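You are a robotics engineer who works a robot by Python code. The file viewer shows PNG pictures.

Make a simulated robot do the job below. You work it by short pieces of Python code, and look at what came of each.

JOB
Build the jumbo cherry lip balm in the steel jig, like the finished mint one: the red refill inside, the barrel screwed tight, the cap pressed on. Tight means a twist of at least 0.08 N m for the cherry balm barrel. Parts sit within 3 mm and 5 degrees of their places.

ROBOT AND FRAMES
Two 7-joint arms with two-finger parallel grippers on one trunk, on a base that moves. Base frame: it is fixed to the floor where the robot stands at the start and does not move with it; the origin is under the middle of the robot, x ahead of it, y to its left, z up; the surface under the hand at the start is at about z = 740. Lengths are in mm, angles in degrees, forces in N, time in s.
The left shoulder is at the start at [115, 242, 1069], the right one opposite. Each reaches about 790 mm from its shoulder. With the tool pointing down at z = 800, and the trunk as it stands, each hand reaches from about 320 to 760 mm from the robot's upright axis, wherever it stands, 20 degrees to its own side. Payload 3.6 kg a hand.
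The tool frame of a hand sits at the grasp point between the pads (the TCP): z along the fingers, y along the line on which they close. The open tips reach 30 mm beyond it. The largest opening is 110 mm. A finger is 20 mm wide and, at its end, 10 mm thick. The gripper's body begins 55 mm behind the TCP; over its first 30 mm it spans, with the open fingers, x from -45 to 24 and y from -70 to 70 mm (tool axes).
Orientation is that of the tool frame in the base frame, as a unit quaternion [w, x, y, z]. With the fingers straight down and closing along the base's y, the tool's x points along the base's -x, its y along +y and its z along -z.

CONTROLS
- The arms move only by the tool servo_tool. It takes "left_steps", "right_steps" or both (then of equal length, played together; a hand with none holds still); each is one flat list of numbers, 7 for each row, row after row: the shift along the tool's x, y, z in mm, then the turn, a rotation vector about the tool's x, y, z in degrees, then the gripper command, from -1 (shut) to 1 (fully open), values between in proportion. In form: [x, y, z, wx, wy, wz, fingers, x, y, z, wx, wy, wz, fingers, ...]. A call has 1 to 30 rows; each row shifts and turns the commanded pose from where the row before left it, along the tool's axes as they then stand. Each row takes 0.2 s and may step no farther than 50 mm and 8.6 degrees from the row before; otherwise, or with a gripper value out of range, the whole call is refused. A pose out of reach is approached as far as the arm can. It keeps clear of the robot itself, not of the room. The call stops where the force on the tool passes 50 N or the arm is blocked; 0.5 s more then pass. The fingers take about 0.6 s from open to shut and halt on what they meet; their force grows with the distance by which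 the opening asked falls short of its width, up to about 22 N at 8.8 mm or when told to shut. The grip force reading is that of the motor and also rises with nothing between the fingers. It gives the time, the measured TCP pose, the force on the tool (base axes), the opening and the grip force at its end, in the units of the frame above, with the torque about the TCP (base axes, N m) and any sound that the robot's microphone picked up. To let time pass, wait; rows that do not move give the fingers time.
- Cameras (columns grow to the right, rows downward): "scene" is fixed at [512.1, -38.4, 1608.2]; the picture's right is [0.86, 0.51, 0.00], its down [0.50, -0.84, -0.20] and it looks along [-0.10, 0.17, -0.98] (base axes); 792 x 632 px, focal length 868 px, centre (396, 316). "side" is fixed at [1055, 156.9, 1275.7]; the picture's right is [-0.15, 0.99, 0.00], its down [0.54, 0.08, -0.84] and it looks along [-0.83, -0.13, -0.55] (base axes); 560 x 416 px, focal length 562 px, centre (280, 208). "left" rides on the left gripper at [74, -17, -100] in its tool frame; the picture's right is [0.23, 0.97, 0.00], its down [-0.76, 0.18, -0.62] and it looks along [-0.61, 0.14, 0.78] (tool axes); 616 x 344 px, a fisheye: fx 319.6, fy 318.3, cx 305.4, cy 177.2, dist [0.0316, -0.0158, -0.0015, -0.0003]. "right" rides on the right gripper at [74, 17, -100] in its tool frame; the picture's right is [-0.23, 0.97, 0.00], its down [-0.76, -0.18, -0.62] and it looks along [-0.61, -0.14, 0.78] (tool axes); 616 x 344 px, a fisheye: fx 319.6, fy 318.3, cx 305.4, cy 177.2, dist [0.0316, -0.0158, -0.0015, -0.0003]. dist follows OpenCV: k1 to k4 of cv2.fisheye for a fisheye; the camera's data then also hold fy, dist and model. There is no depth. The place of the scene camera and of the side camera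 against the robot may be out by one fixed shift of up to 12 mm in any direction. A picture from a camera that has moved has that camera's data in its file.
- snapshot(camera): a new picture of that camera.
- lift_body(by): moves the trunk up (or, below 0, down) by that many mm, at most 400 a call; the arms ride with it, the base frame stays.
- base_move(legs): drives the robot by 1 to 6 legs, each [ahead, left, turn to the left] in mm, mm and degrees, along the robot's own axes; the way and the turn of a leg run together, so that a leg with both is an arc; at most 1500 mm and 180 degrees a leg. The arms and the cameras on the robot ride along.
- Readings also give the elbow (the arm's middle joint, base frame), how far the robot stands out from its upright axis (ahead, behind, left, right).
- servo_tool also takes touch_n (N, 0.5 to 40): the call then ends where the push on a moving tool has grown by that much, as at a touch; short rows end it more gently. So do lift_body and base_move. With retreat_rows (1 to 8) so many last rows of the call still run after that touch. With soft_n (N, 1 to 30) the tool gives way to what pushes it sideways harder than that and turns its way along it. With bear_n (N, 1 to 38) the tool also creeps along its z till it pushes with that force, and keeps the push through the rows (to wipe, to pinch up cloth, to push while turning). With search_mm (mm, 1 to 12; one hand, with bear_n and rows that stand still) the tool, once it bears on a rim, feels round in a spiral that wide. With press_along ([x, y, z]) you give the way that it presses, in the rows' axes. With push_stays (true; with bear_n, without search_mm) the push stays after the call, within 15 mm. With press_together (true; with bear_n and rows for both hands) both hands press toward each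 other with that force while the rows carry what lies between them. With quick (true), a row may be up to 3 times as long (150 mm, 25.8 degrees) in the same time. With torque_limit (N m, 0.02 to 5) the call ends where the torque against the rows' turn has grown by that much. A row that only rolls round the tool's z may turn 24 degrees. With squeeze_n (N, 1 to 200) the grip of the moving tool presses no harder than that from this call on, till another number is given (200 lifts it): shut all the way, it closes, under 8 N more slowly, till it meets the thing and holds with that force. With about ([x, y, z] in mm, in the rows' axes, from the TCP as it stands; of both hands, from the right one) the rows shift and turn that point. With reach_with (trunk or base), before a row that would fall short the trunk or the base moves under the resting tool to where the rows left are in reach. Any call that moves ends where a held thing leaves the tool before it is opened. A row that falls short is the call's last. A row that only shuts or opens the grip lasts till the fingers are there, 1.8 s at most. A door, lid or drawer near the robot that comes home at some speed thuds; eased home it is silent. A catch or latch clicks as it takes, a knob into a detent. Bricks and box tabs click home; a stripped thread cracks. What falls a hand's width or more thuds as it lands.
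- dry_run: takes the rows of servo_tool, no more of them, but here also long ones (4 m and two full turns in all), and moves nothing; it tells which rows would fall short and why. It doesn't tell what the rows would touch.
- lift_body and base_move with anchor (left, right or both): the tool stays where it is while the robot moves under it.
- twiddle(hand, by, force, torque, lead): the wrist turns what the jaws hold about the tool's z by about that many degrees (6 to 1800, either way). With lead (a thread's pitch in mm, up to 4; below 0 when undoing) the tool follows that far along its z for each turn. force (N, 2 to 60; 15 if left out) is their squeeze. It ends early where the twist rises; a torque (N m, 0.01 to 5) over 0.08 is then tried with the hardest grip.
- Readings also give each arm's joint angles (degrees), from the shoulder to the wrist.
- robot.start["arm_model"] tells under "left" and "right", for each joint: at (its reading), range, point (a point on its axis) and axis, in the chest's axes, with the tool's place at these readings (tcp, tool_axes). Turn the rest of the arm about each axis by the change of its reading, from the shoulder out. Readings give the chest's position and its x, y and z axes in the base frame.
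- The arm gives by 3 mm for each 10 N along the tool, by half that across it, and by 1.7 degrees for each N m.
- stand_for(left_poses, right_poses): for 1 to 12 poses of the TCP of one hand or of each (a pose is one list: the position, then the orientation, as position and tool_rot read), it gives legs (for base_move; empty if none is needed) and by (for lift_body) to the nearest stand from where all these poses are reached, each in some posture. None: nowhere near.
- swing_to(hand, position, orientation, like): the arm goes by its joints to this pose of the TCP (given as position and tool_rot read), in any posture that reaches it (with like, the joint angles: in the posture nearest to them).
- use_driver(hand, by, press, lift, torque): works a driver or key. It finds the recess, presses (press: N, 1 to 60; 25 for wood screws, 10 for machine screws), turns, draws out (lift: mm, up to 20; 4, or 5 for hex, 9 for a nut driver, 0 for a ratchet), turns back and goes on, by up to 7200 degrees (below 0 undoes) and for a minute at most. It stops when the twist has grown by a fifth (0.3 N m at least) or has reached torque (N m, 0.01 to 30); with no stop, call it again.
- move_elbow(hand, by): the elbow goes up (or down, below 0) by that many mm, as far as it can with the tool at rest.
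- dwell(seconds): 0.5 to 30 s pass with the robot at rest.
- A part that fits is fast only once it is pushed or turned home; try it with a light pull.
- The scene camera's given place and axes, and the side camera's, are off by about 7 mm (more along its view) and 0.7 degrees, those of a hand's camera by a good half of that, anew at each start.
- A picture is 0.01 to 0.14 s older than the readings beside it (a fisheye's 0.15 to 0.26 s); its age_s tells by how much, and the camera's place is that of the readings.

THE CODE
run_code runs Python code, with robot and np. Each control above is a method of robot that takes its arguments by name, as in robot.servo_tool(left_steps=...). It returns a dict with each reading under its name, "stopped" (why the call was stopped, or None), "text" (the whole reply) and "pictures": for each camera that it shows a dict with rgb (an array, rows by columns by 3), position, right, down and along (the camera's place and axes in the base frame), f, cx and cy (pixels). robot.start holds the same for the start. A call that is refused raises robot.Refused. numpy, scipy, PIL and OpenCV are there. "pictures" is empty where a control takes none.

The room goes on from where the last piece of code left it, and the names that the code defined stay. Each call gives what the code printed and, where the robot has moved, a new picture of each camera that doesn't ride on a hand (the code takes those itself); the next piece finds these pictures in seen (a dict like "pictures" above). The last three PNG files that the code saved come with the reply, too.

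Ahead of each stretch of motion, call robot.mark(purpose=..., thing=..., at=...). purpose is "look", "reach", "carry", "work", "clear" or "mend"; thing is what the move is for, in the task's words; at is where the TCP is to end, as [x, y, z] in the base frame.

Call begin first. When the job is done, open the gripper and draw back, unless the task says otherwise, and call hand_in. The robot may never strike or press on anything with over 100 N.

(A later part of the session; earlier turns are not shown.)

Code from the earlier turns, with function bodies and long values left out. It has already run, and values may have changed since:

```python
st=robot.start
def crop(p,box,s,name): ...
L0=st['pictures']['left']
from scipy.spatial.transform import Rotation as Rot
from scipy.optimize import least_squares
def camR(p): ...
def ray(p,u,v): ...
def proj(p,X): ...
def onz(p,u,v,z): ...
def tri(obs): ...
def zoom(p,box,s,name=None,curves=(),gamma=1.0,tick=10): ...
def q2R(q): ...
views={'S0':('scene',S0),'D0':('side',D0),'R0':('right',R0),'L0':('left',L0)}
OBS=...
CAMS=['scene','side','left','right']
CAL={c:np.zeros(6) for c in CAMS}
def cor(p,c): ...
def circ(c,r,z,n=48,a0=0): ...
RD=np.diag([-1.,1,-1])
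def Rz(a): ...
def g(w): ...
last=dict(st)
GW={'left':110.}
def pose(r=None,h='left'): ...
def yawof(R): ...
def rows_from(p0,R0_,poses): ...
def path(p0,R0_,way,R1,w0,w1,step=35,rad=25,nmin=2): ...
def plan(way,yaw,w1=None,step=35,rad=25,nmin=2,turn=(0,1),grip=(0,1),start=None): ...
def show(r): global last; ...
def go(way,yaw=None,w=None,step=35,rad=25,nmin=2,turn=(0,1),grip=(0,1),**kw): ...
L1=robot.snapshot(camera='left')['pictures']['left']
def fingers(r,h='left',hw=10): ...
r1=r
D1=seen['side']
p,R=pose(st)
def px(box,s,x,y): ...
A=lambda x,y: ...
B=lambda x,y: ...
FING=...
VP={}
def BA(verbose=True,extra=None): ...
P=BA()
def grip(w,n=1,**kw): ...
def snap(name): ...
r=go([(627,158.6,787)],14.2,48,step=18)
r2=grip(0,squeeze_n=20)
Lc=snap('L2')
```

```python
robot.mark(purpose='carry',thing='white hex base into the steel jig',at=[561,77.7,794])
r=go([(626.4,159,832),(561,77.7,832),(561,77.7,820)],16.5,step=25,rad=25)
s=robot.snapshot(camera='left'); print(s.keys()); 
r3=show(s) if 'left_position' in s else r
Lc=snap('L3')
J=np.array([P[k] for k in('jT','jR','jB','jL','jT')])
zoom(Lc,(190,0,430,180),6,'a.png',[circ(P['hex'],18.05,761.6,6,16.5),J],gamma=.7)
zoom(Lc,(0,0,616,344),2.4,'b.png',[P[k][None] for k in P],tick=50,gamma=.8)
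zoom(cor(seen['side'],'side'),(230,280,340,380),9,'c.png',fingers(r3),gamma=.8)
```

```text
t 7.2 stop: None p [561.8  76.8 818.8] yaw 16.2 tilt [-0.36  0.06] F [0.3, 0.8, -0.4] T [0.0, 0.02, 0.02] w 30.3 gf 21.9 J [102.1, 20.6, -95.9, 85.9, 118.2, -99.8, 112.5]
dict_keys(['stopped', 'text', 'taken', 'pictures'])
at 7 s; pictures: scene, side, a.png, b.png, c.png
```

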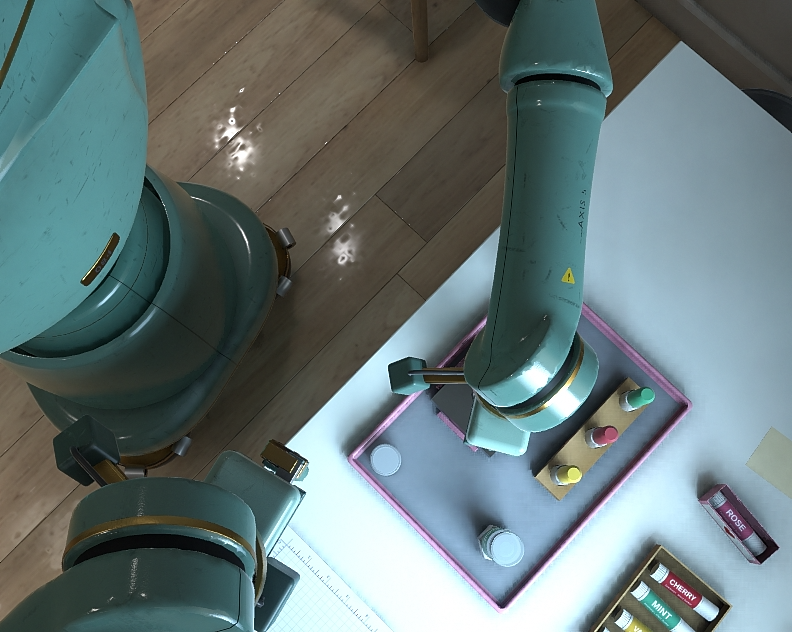

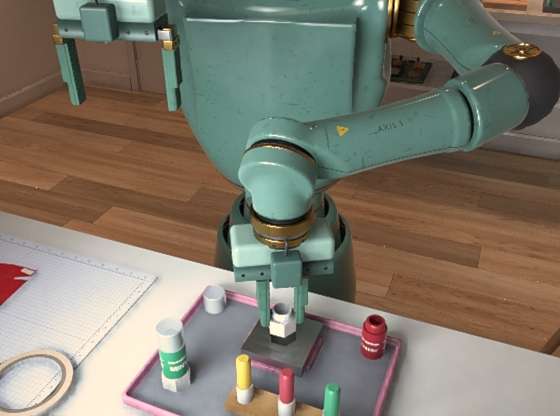

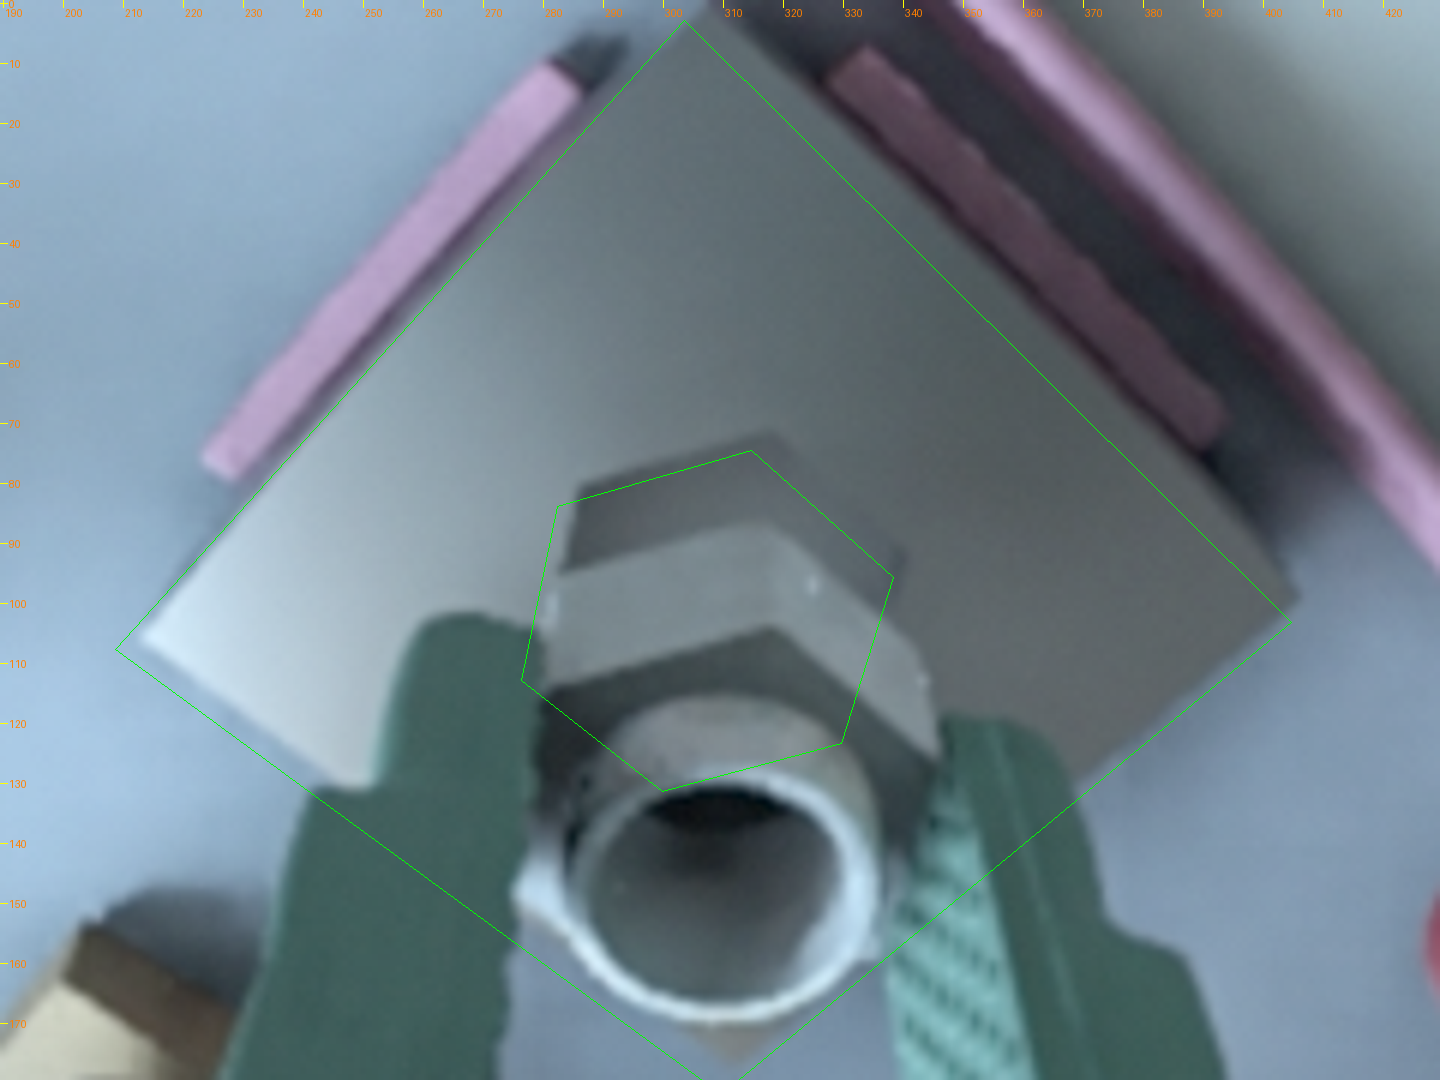

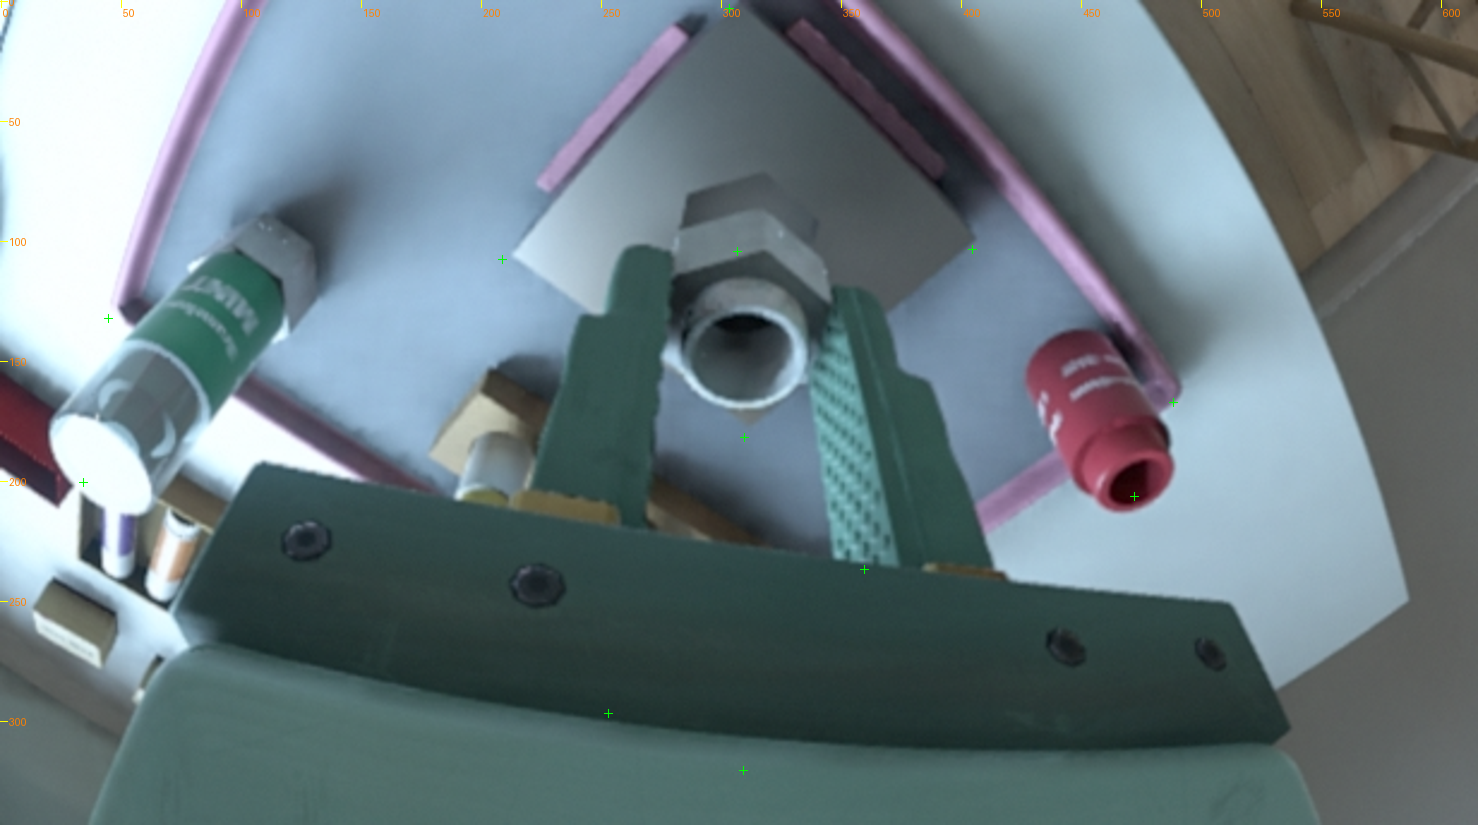

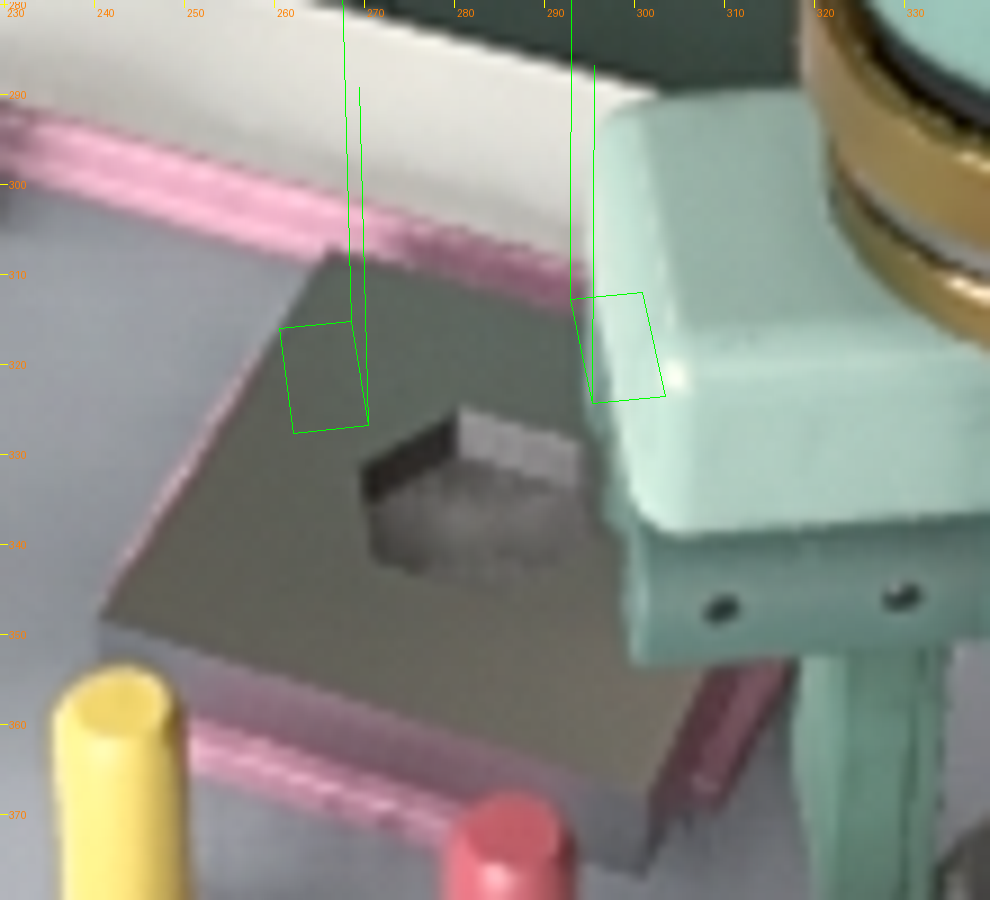

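```python
p,R=pose(st); CT=(L0['position']-p)@R; CR=camR(L0)@R
def toolfrom(pic):
    M=camR(pic).T@CR; R=Rot.from_matrix(M).as_matrix(); return pic['position']-R@CT,R
def rest(name):
    global last
    Lc=snap(name); p,R=toolfrom(views[name][1]); q=Rot.from_matrix(R).as_quat()
    last=dict(last); last['left_position']=p.round(2); last['left_tool_rot']=[q[3],q[0],q[1],q[2]]
    print('rest',p.round(2),'yaw %.2f'%yawof(R),'tilt',np.degrees(R[:2,2]).round(2))
    return Lc,last
for k in('L1','L2','L3'):
    p,R=toolfrom(views[k][1]); print(k,p.round(1),yawof(R),np.degrees(R[:2,2]))
Lc,r3=rest('L3'); D3=seen['side']
zoom(Lc,(190,0,430,190),6,'a.png',[circ(P['hex'],18.05,761.6,6,16.5),J],gamma=.7)
zoom(Lc,(0,0,616,344),2.4,'b.png',[P[k][None] for k in P],tick=50,gamma=.8)
zoom(cor(D3,'side'),(230,280,340,380),9,'c.png',fingers(r3),gamma=.8)
```

```text
L1 [626.8 158.8 831. ] 14.362612732278446 [-0.20117493 -0.18231192]
L2 [625.5 158.2 788.4] 14.31689868633785 [0.07028583 0.00772433]
L3 [560.1  76.8 821.1] 16.28701034078903 [-0.41480115  0.25017885]
rest [560.15  76.78 821.08] yaw 16.29 tilt [-0.41  0.25]
at 7 s; pictures: a.png, b.png, c.png
```

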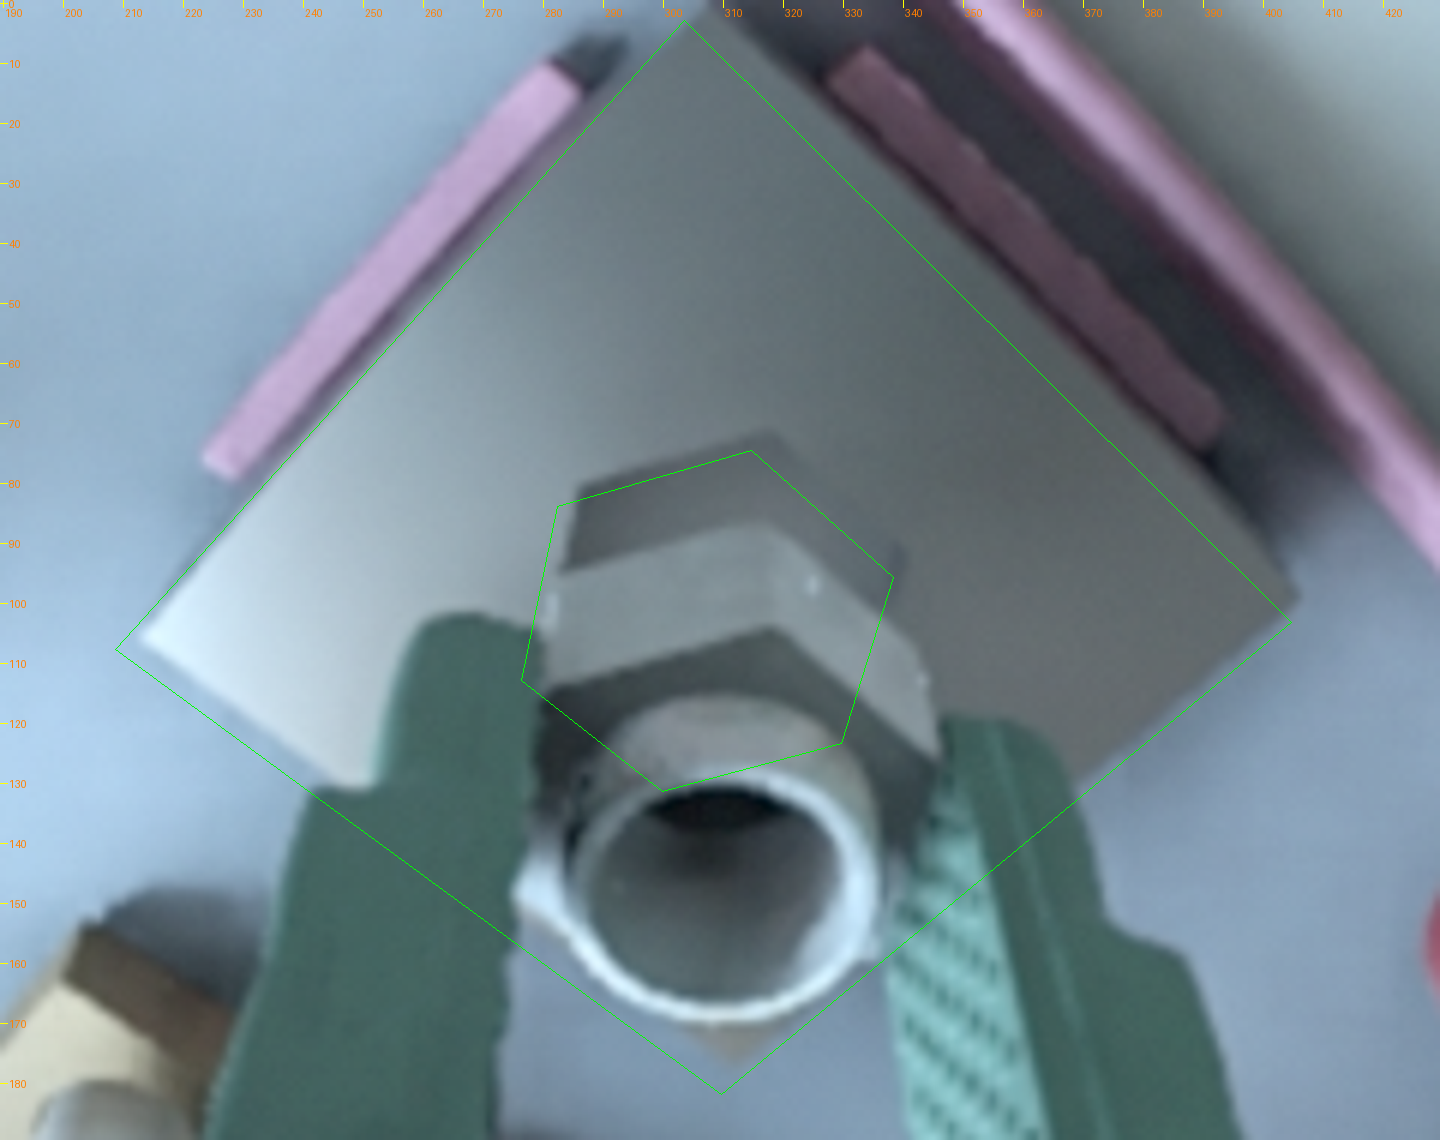

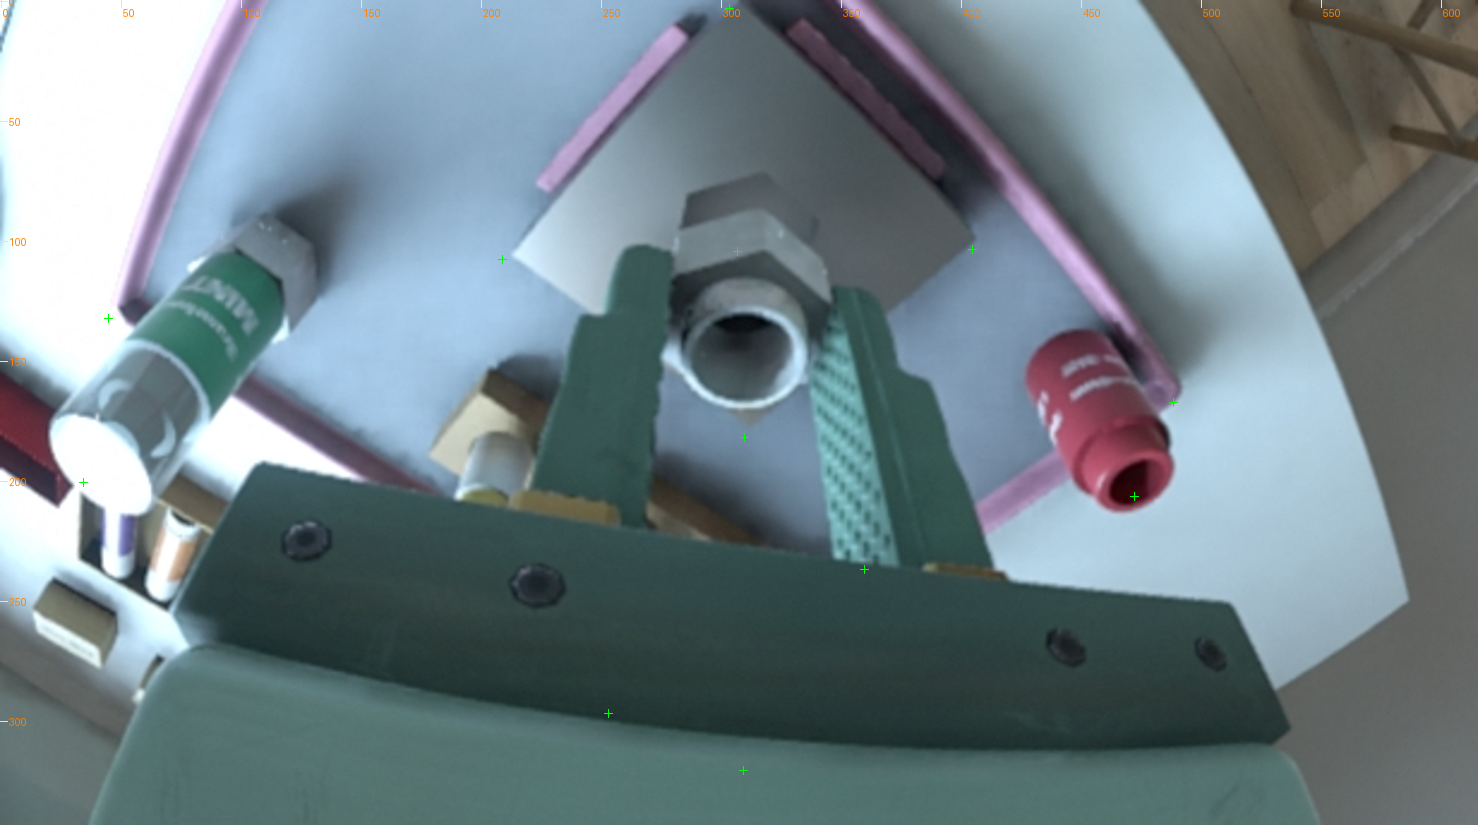

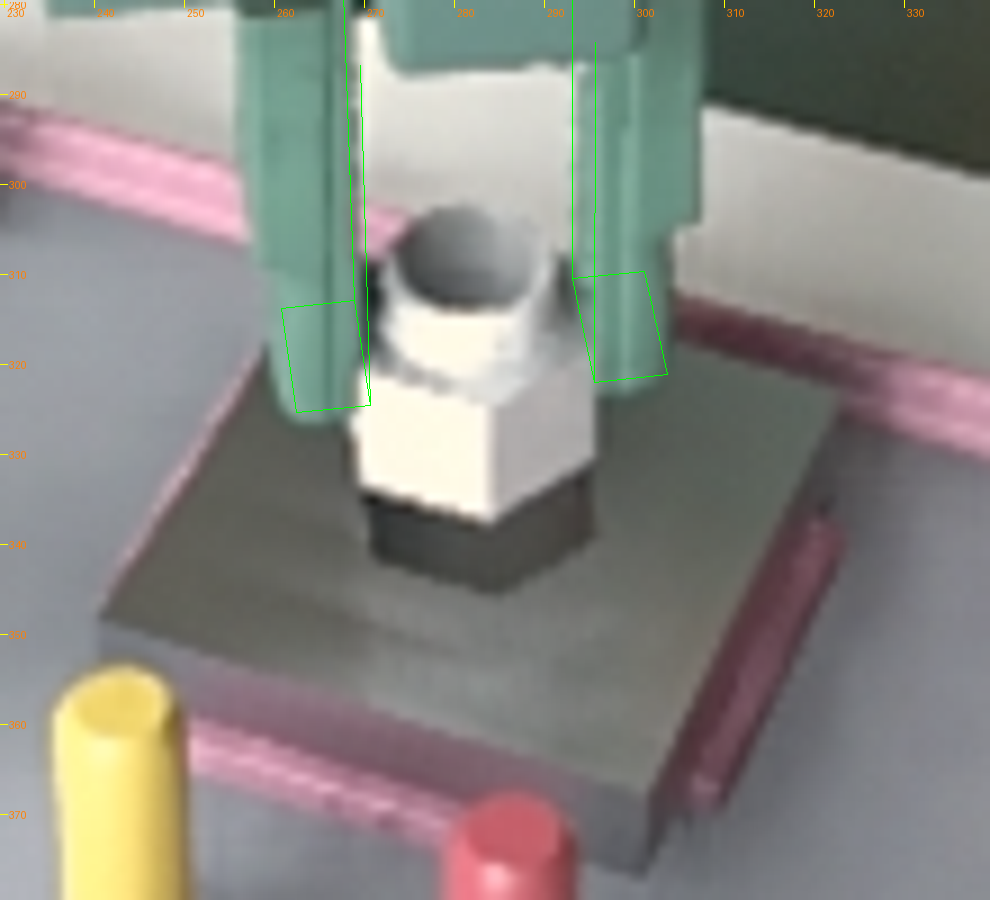

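```python
CT=np.array([74,-17.2,-100.]); CR=Rot.from_matrix(np.array([[.2272,.9738,0],[-.7616,.1777,-.6232],[-.6069,.1416,.7821]])).as_matrix()
def camfrom(p,R,e=None):
    q=dict(L0); q['position']=p+R@CT; q['right'],q['down'],q['along']=CR@R.T
    return cor(q,CAL['left'] if e is None else e)
A=lambda x,y:px((190,0),6,x,y); B=lambda x,y:px((0,0),2.4,x,y); C=lambda x,y:px((230,280),9,x,y)
OBS['jB']['L3']=A(139,637); OBS['jT']['L3']=A(1302,598); OBS['jR']['L3']=A(737,1068)
OBS['barrel']['L3']=B(1136,482); OBS['mint']['L3']=B(100,464); OBS['barrel']['L2']=B(1190,147); OBS['jR']['L2']=B(528,130)
READ={'L0':[pose(st)],'L1':[pose(r1)],'L2':[pose(r2)],'L3':[(np.array([561.8,76.8,818.8]),Rz(16.2)@RD)]}
FT=[(54.4,(1,1),px((210,10),5.5,885,628)),(54.4,(-1,1),px((210,10),5.5,815,800)),(54.4,(1,-1),px((210,10),5.5,251,492)),(110,(1,1),(418.8,135.9)),(110,(-1,1),(405.9,164)),(30.3,(1,1),A(940,714)),(30.3,(1,-1),A(545,626))]
FS=[('L1',54.4,(-1,-1),(324.3,370.2)),('L1',54.4,(-1,1),(374.2,366.5)),('L3',30.3,(-1,1),C(592,396))]
def hexv(c,r,a,z): return np.array([c[0]+r*np.cos(np.radians(a)),c[1]+r*np.sin(np.radians(a)),z])
TP={}
def BA(extra=None,y0=(),verbose=True):
    names=list(OBS); hv=[v for v in READ]
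    X0=[P[n] if n in P else tri([(cor(views[v][1],views[v][0]),*uv[:2]) for v,uv in OBS[n].items()])[0] for n in names]
    T0={v:toolfrom(views[v][1]) for v in hv}
    o=25+6*len(hv); o2=o+3*len(names)
    def unpack(x):
        cal={c:x[6*i:6*i+6] for i,c in enumerate(CAMS)}
        T={v:(T0[v][0]+x[25+6*i:28+6*i],Rot.from_rotvec(np.radians(x[28+6*i:31+6*i])).as_matrix()@T0[v][1]) for i,v in enumerate(hv)}
        Q=dict(zip(names,x[o:o2].reshape(-1,3)))
        cv={v:cor(p,cal[c]) for v,(c,p) in views.items() if c!='left'}
        for v in hv: cv[v]=camfrom(*T[v],cal['left']); cv[v]['rgb']=views[v][1]['rgb']
        return cal,T,Q,cv
    def fres(x,cal,T,cv):
        c0=camfrom(np.zeros(3),np.eye(3),cal['left'])
        out=[proj(c0,[sx*x[24],sy*w/2,30])[0]-uv for w,(sx,sy),uv in FT]
        out+=[proj(cv['D0'],T[v][0]+T[v][1]@np.array([sx*x[24],sy*w/2,30]))[0]-uv for v,w,(sx,sy),uv in FS]
        return np.array(out)
    def res(x):
        cal,T,Q,cv=unpack(x); r=[]
        for n in names:
            for v,uv in OBS[n].items(): r+=list((proj(cv[v],Q[n])[0]-uv[:2])/(1.0 if n[0] in 'tm' else 0.45))
        r+=list(fres(x,cal,T,cv).ravel()/.8)+[(x[24]-9.7)/.5]
        for c in CAMS:
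            s=(8,.5) if c in('scene','side') else (2.5,.3)
            r+=list(cal[c][:3]/s[0])+list(cal[c][3:]/s[1])
        for v in hv:
            for p,R in READ[v]+[T0[v]]:
                r+=list((T[v][0]-p)/.8)+list(np.degrees(Rot.from_matrix(T[v][1]@R.T).as_rotvec())/.15)
        zs=np.array([Q[k][2] for k in('jT','jR','jB','jL','hex')]); r+=list((zs-zs.mean())/.2)
        if extra: r+=list(np.ravel(extra(x[o2:],Q,T,cv)))
        return np.array(r)
    s=least_squares(res,np.r_[np.concatenate([CAL[c] for c in CAMS]),10,np.zeros(6*len(hv)),np.ravel(X0),y0])
    cal,T,Q,cv=unpack(s.x); CAL.update(cal); VP.update(cv); TP.update(T)
    sd=np.sqrt(np.diag(np.linalg.inv(s.jac.T@s.jac)))
    if verbose:
        print('cost',2*s.cost,len(s.fun)-len(s.x))
        for i,c in enumerate(CAMS): print(c,CAL[c].round(2),sd[6*i:6*i+6].round(2))
        print('hw',s.x[24],'fing',fres(s.x,cal,T,cv).round(1).tolist())
        for v in hv: print(v,T[v][0].round(2),round(yawof(T[v][1]),2),np.degrees(T[v][1][:2,2]).round(2))
        for i,n in enumerate(names):
            print(n,Q[n].round(1),{v:tuple((proj(cv[v],Q[n])[0]-uv[:2]).round(1).tolist()) for v,uv in OBS[n].items()})
        if extra: print('y',s.x[o2:].round(2),sd[o2:].round(2),np.ravel(extra(s.x[o2:],Q,T,cv)).round(1))
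    return Q,s.x[o2:]
def ex1(y,Q,T,cv):
    rp,ap,bx,by,bz,rb,ab,h1,h2=y[:9]; r=[]; H=Q['hex']
    for a,uv in((240,A(580,486)),(180,A(771,430)),(120,A(908,550))): r+=list(proj(cv['L3'],hexv(H,rp,ap+a,H[2]))[0]-uv)
    for a,uv in((-60,C(372,557)),(0,C(499,594)),(60,C(596,533))): r+=list(proj(cv['D0'],hexv(H,rp,ap+a,H[2]))[0]-uv)
    for a,(x_,y_) in zip((120,60,0,-60,-120,180),[(511,406),(653,441),(697,585),(596,692),(451,656),(408,513)]): r+=list(proj(cv['S0'],hexv(H,rp,ap+a,H[2]))[0]-px((420,330),8,x_,y_))
    b=H+np.array([bx,by,bz])
    for a,h,uv in((240,0,A(560,574)),(180,0,A(762,519)),(120,0,A(915,641)),(180,h1,A(772,626))): r+=list(proj(cv['L3'],hexv(b,rb,ab+a,b[2]+h))[0]-uv)
    for a,h,uv in((-60,0,C(358,489)),(0,0,C(494,522)),(60,0,C(596,461)),(0,h1,C(494,404))): r+=list(proj(cv['D0'],hexv(b,rb,ab+a,b[2]+h))[0]-uv)
    r+=list(proj(cv['L3'],b+[0,0,h2])[0]-A(718,897))+list(proj(cv['D0'],b+[0,0,h2])[0]-C(467,257))
    r+=[(ab-yawof(T['L3'][1]))]
    return np.array(r)/.5
P,y=BA(ex1,[18,16.5,0,0,15,17.3,16.3,20,30])
b=P['hex']+y[2:5]; print('base in tool',(b-TP['L3'][0])@TP['L3'][1])
```

```text
cost 134.4944921230136 153
scene [ 4.85 13.78  6.96  0.19 -0.52 -0.06] [4.37 4.32 2.42 0.29 0.3  0.18]
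side [-3.41  1.68  0.33 -0.44  0.11 -0.22] [2.57 3.02 2.33 0.25 0.2  0.21]
left [-2.96  1.   -2.64  0.31 -0.34 -0.27] [0.39 0.45 0.54 0.15 0.13 0.14]
right [ 3.62 -0.9   0.1   0.05 -0.17 -0.24] [1.56 1.69 1.71 0.21 0.2  0.18]
hw 9.508261849000327 fing [[-1.2, -0.5], [-0.9, -0.3], [0.9, 0.9], [0.9, -0.6], [-0.7, 0.6], [-0.8, -0.7], [1.6, 0.9], [-0.1, -0.0], [-0.3, -0.3], [0.1, -1.6]]
L0 [ 399.76  248.15 1047.75] 0.03 [-0.05 -0.04]
L1 [626.55 160.21 829.97] 14.39 [-0.08 -0.19]
L2 [626.22 158.94 786.46] 14.42 [ 0.08 -0.03]
L3 [561.8   77.77 821.65] 16.21 [-0.16  0.17]
jT [532.  126.1 760.8] {'S0': (0.3, 0.3), 'D0': (-0.2, -0.8), 'R0': (0.1, -0.1), 'L3': (0.1, 0.1)}
jR [608.4 107.5 760.9] {'S0': (0.3, 0.1), 'D0': (-0.5, 0.1), 'R0': (-0.1, 0.1), 'L1': (0.2, -0.2), 'L3': (-0.1, 0.2), 'L2': (0.2, -0.1)}
jB [589.4  30.7 761. ] {'S0': (0.8, -0.4), 'D0': (-0.5, 0.2), 'L3': (-0.1, -0.6)}
jL [513.1  49.8 760.9] {'S0': (0.2, 0.1), 'D0': (0.2, -0.6), 'R0': (-0.3, 0.0), 'L0': (0.2, 0.2)}
hex [560.7  78.6 761. ] {'S0': (-0.2, -0.1), 'R0': (0.0, 0.2)}
barrel [553.  189.6 795. ] {'S0': (0.0, -0.2), 'D0': (0.2, 0.4), 'R0': (-0.3, 0.0), 'L0': (-0.1, -0.4), 'L1': (-0.3, -0.1), 'L3': (0.8, 0.6), 'L2': (-0.3, -0.1)}
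base [626.8 159.1 773.5] {'S0': (-0.0, -0.2), 'D0': (-0.1, 0.0), 'R0': (-0.2, 0.2), 'L0': (-0.1, -0.2), 'L1': (0.0, 0.1)}
green [678.7 146.7 818.9] {'S0': (-0.1, 0.3), 'D0': (0.1, 0.0), 'R0': (0.4, -0.1)}
red [666.8  98.4 819.5] {'S0': (-0.2, 0.3), 'D0': (0.1, -0.1), 'L0': (0.1, 0.1), 'L1': (0.1, 0.1)}
cap [505.4 -23.1 770.1] {'S0': (-0.1, 0.1), 'D0': (0.1, 0.3), 'R0': (0.3, -0.3), 'L0': (-0.3, 0.2)}
mint [634.5 -36.2 831.1] {'S0': (-0.4, -0.1), 'D0': (0.2, 0.5), 'L0': (1.0, -1.1), 'L3': (-0.6, 0.5)}
tL [474.8 -39.2 750.1] {'S0': (-0.3, 0.7), 'R0': (0.8, -0.0), 'L0': (0.2, -0.2)}
tT [538.5 222.7 750.8] {'S0': (-0.7, -0.1), 'D0': (-0.1, 0.3), 'R0': (0.2, 0.1), 'L0': (0.2, 0.7)}
tB [668.6 -86.3 752.5] {'S0': (-0.0, 0.0), 'D0': (0.0, -0.0)}
y [17.83 16.73  2.05 -0.39 16.08 17.75 16.54 21.47 31.04] [0.14 0.45 0.22 0.2  0.44 0.18 0.36 0.55 0.5 ] [-0.4 -0.2 -0.6 -0.3  0.4  1.   0.6  0.7 -0.6  0.5  0.5  0.7 -0.7  0.2
 -0.4  0.3 -0.4 -0.3 -0.2 -0.5 -0.  -0.5 -0.1 -0.2 -1.1 -0.1 -0.1 -1.6
 -1.1  1.5  0.7  0.1  2.3 -0.7 -0.8  0.  -0.5  0.3 -0.8  0.2  0.9  0.1
  1.   0.2  0.7]
base in tool [-1.06401784e+00 -3.73234519e-02  4.46165401e+01]
at 7 s; pictures: none, as the robot has not moved
```

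```python
def rel(ds,R=None,**kw):
    R=pose()[1] if R is None else R; rows=[]
    for d in ds: rows+=[float(v) for v in R.T@np.array(d[:3],float)]+[0,0,float(d[3]) if len(d)>3 else 0,g(GW['left'])]
    return show(robot.servo_tool(left_steps=rows,**kw))
r=rel([(-1,.2,-4),(-1,.2,-4),(0,0,-4)]+[(0,0,-2)]*9,R=TP['L3'][1],touch_n=4)
r4=r; Lc=snap('L4'); D4=robot.snapshot(camera='side')['pictures']['side']; print(toolfrom(views['L4'][1])[0])
zoom(Lc,(190,0,430,190),5,'a.png',gamma=.7)
zoom(D4,(230,280,340,380),8,'c.png',gamma=.8)
```

```text
t 9.1 stop: stopped in row 7 (left hand): the force on the tool changed by as much as was asked; the commanded pose now lies on the row's line, as far along as the tool got p [559.   76.1 803.9] yaw 16.1 tilt [-0.15  0.21] F [0.6, 0.3, 0.2] T [0.04, -0.04, 0.0] w 30.3 gf 22.1 J [100.3, 20.6, -96.4, 85.9, 115.8, -98.2, 112.1]
[559.29119359  77.11423727 802.35519881]
at 9 s; pictures: scene, side, a.png, c.png
```

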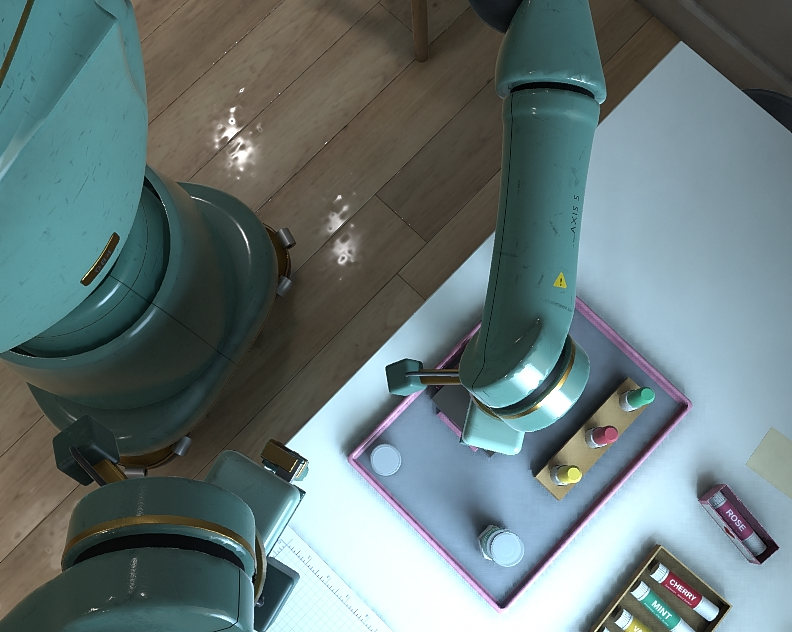

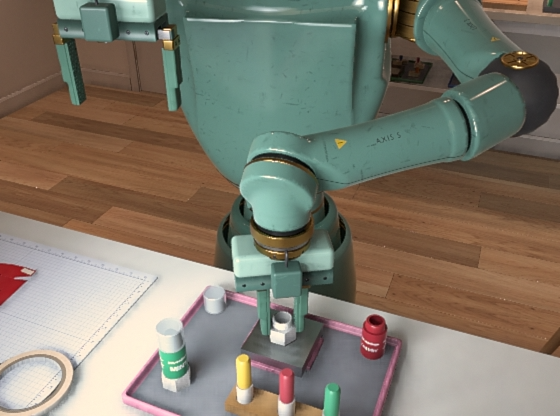

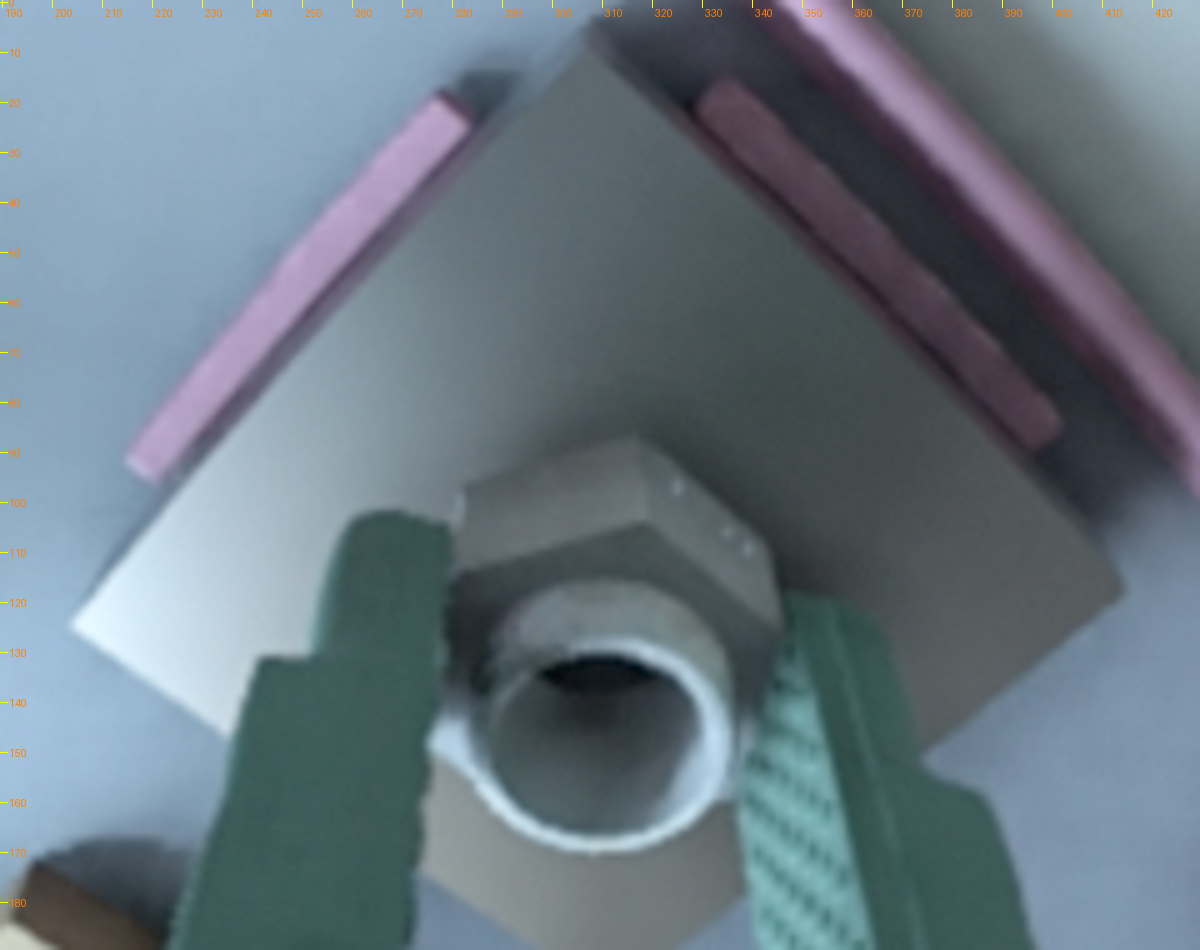

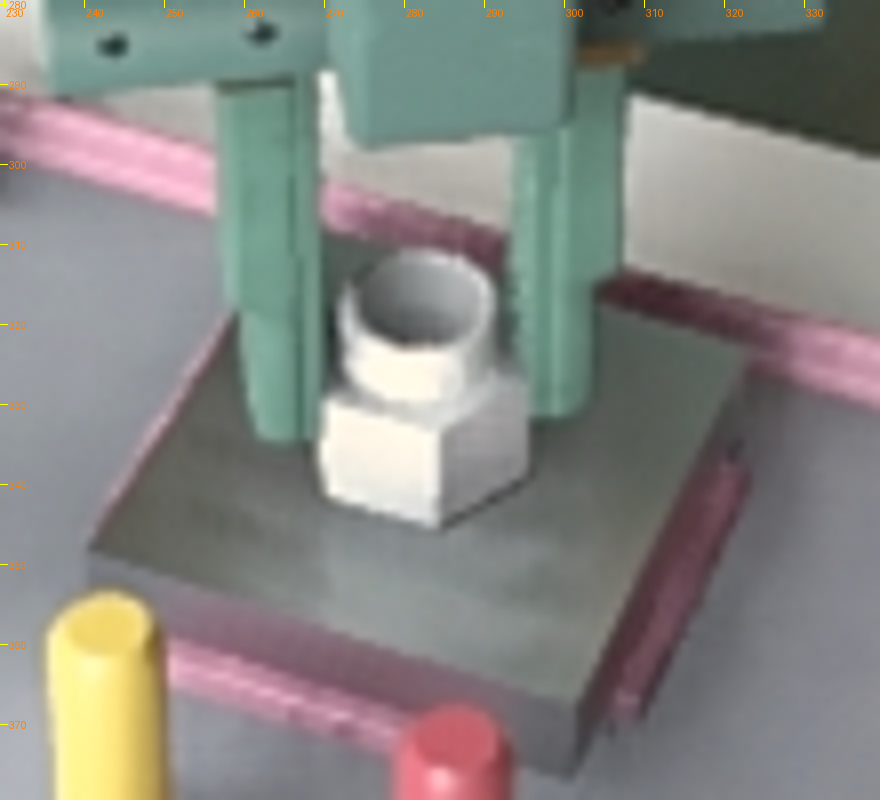

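```python
Lc,_=rest('L4'); READ['L4']=[pose(r4)]
E=lambda x,y:px((190,0),5,x,y)
OBS['jB']['L4']=E(68,627); OBS['jT']['L4']=E(1127,590); OBS['jL']['L4']=E(592,42)
P,y=BA(ex1,y,verbose=False)
bt=(P['hex']+y[2:5]-TP['L3'][0])@TP['L3'][1]
p,R=TP['L4']; print(p,yawof(R),np.degrees(R[:2,2]),'off',p+R@bt-P['hex'],y)
def stretch(p,box,s,name,curves=()):
    q=dict(p); a=np.asarray(p['rgb']).astype(float); c=a[box[1]:box[3],box[0]:box[2]]; lo,hi=np.percentile(c,[1,97]); q['rgb']=np.clip((a-lo)/(hi-lo)*255,0,255); return zoom(q,box,s,name,curves)
stretch(VP['L4'],(260,70,360,170),10,'a.png',[circ(P['hex'],y[0],P['hex'][2],6,y[1])])
stretch(VP['L4'],(260,70,360,170),10,'b.png')
zoom(cor(seen['side'],'side'),(255,300,310,355),16,'c.png',[circ(P['hex'],y[0],P['hex'][2],6,y[1])])
```

```text
rest [559.29  77.11 802.36] yaw 16.18 tilt [-0.11  0.27]
[559.72566601  77.10460151 802.67391118] 16.15522930828577 [-0.13201167  0.27744994] off [ 0.228046   -0.78533134 -3.13240735] [17.819067   16.74063598  2.11315671 -0.38009918 16.05851076 17.73773737
 16.55965301 21.47683198 31.03845039]
at 9 s; pictures: a.png, b.png, c.png
```

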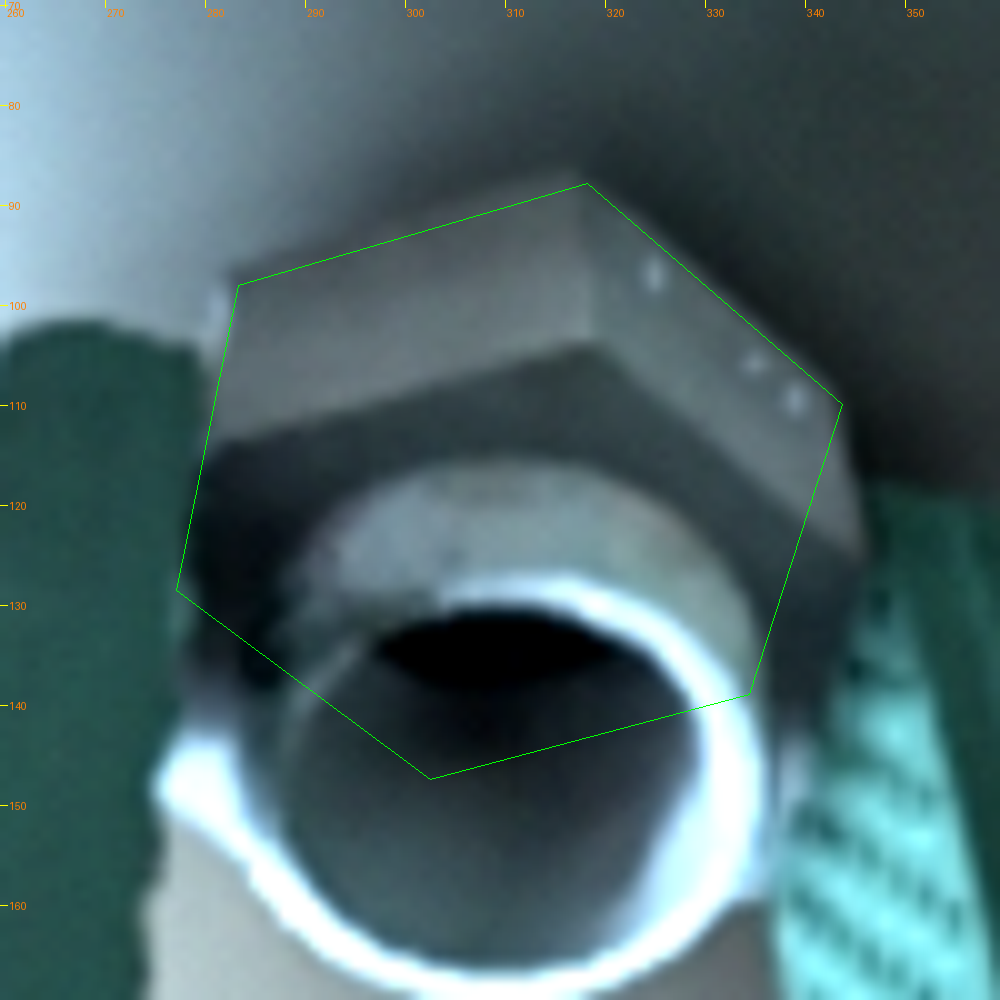

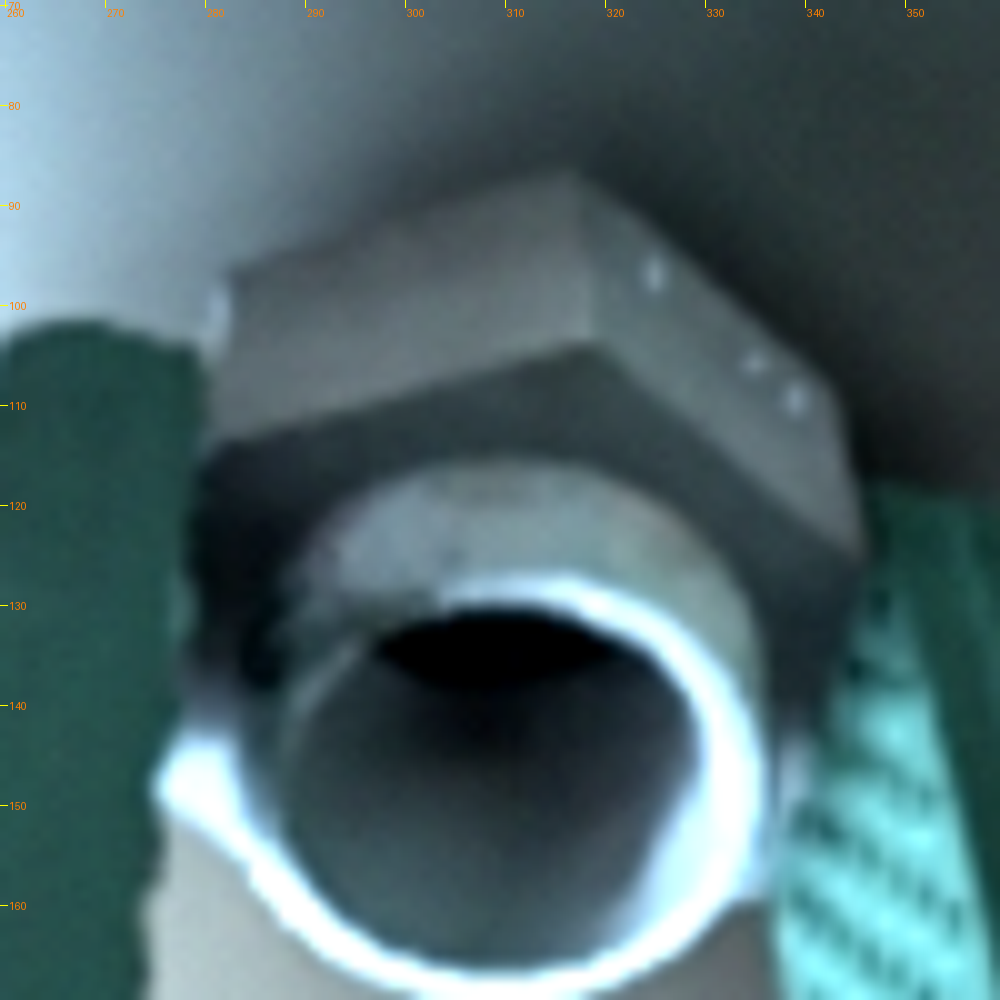

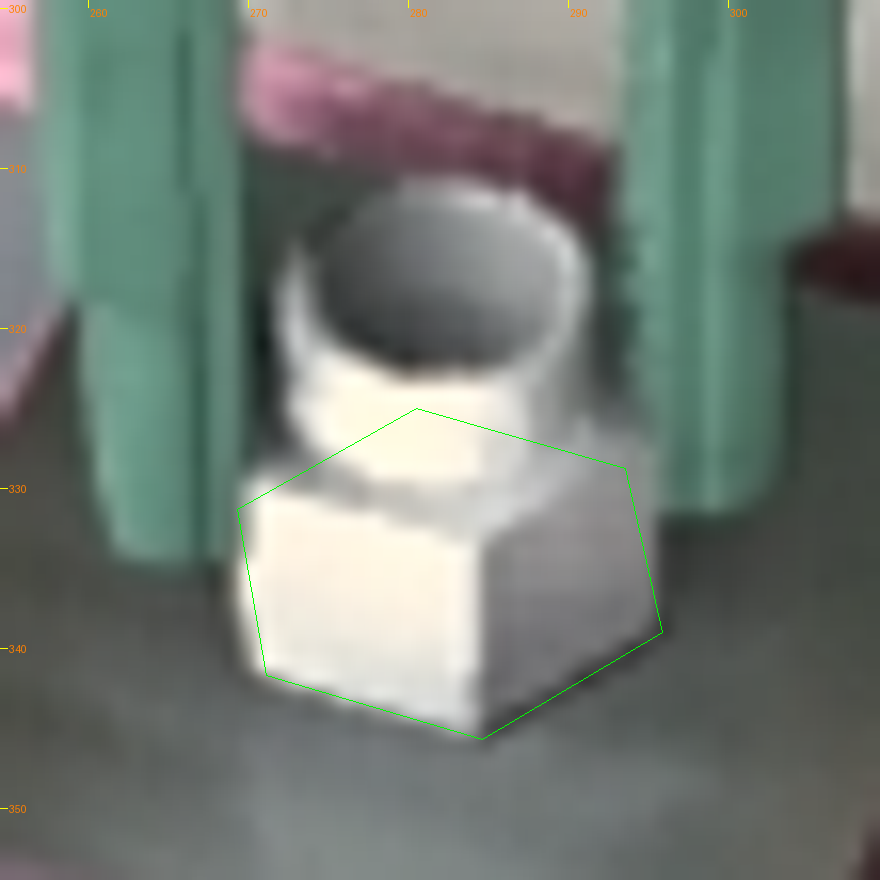

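```python
r=rel([(.15,.6,-.5)]+[(0,0,-2)]*6,R=TP['L4'][1],touch_n=7)
r5=r; Lc=snap('L5'); D5=robot.snapshot(camera='side')['pictures']['side']; print(toolfrom(views['L5'][1])[0])
zoom(Lc,(180,0,440,200),5,'a.png',gamma=.7)
zoom(cor(D5,'side'),(255,300,310,355),16,'c.png',[circ(P['hex'],y[0],P['hex'][2],6,y[1])])
```

```text
t 10.5 stop: stopped in row 4 (left hand): the force on the tool changed by as much as was asked; the commanded pose now lies on the row's line, as far along as the tool got p [559.8  77.3 802.6] yaw 16.1 tilt [-0.15  0.21] F [1.8, 0.6, 0.4] T [0.06, 0.0, 0.0] w 30.3 gf 22.0 J [100.1, 20.6, -96.4, 85.8, 115.6, -98.1, 111.9]
[559.88293332  78.75189988 801.68542521]
at 11 s; pictures: scene, side, a.png, c.png
```

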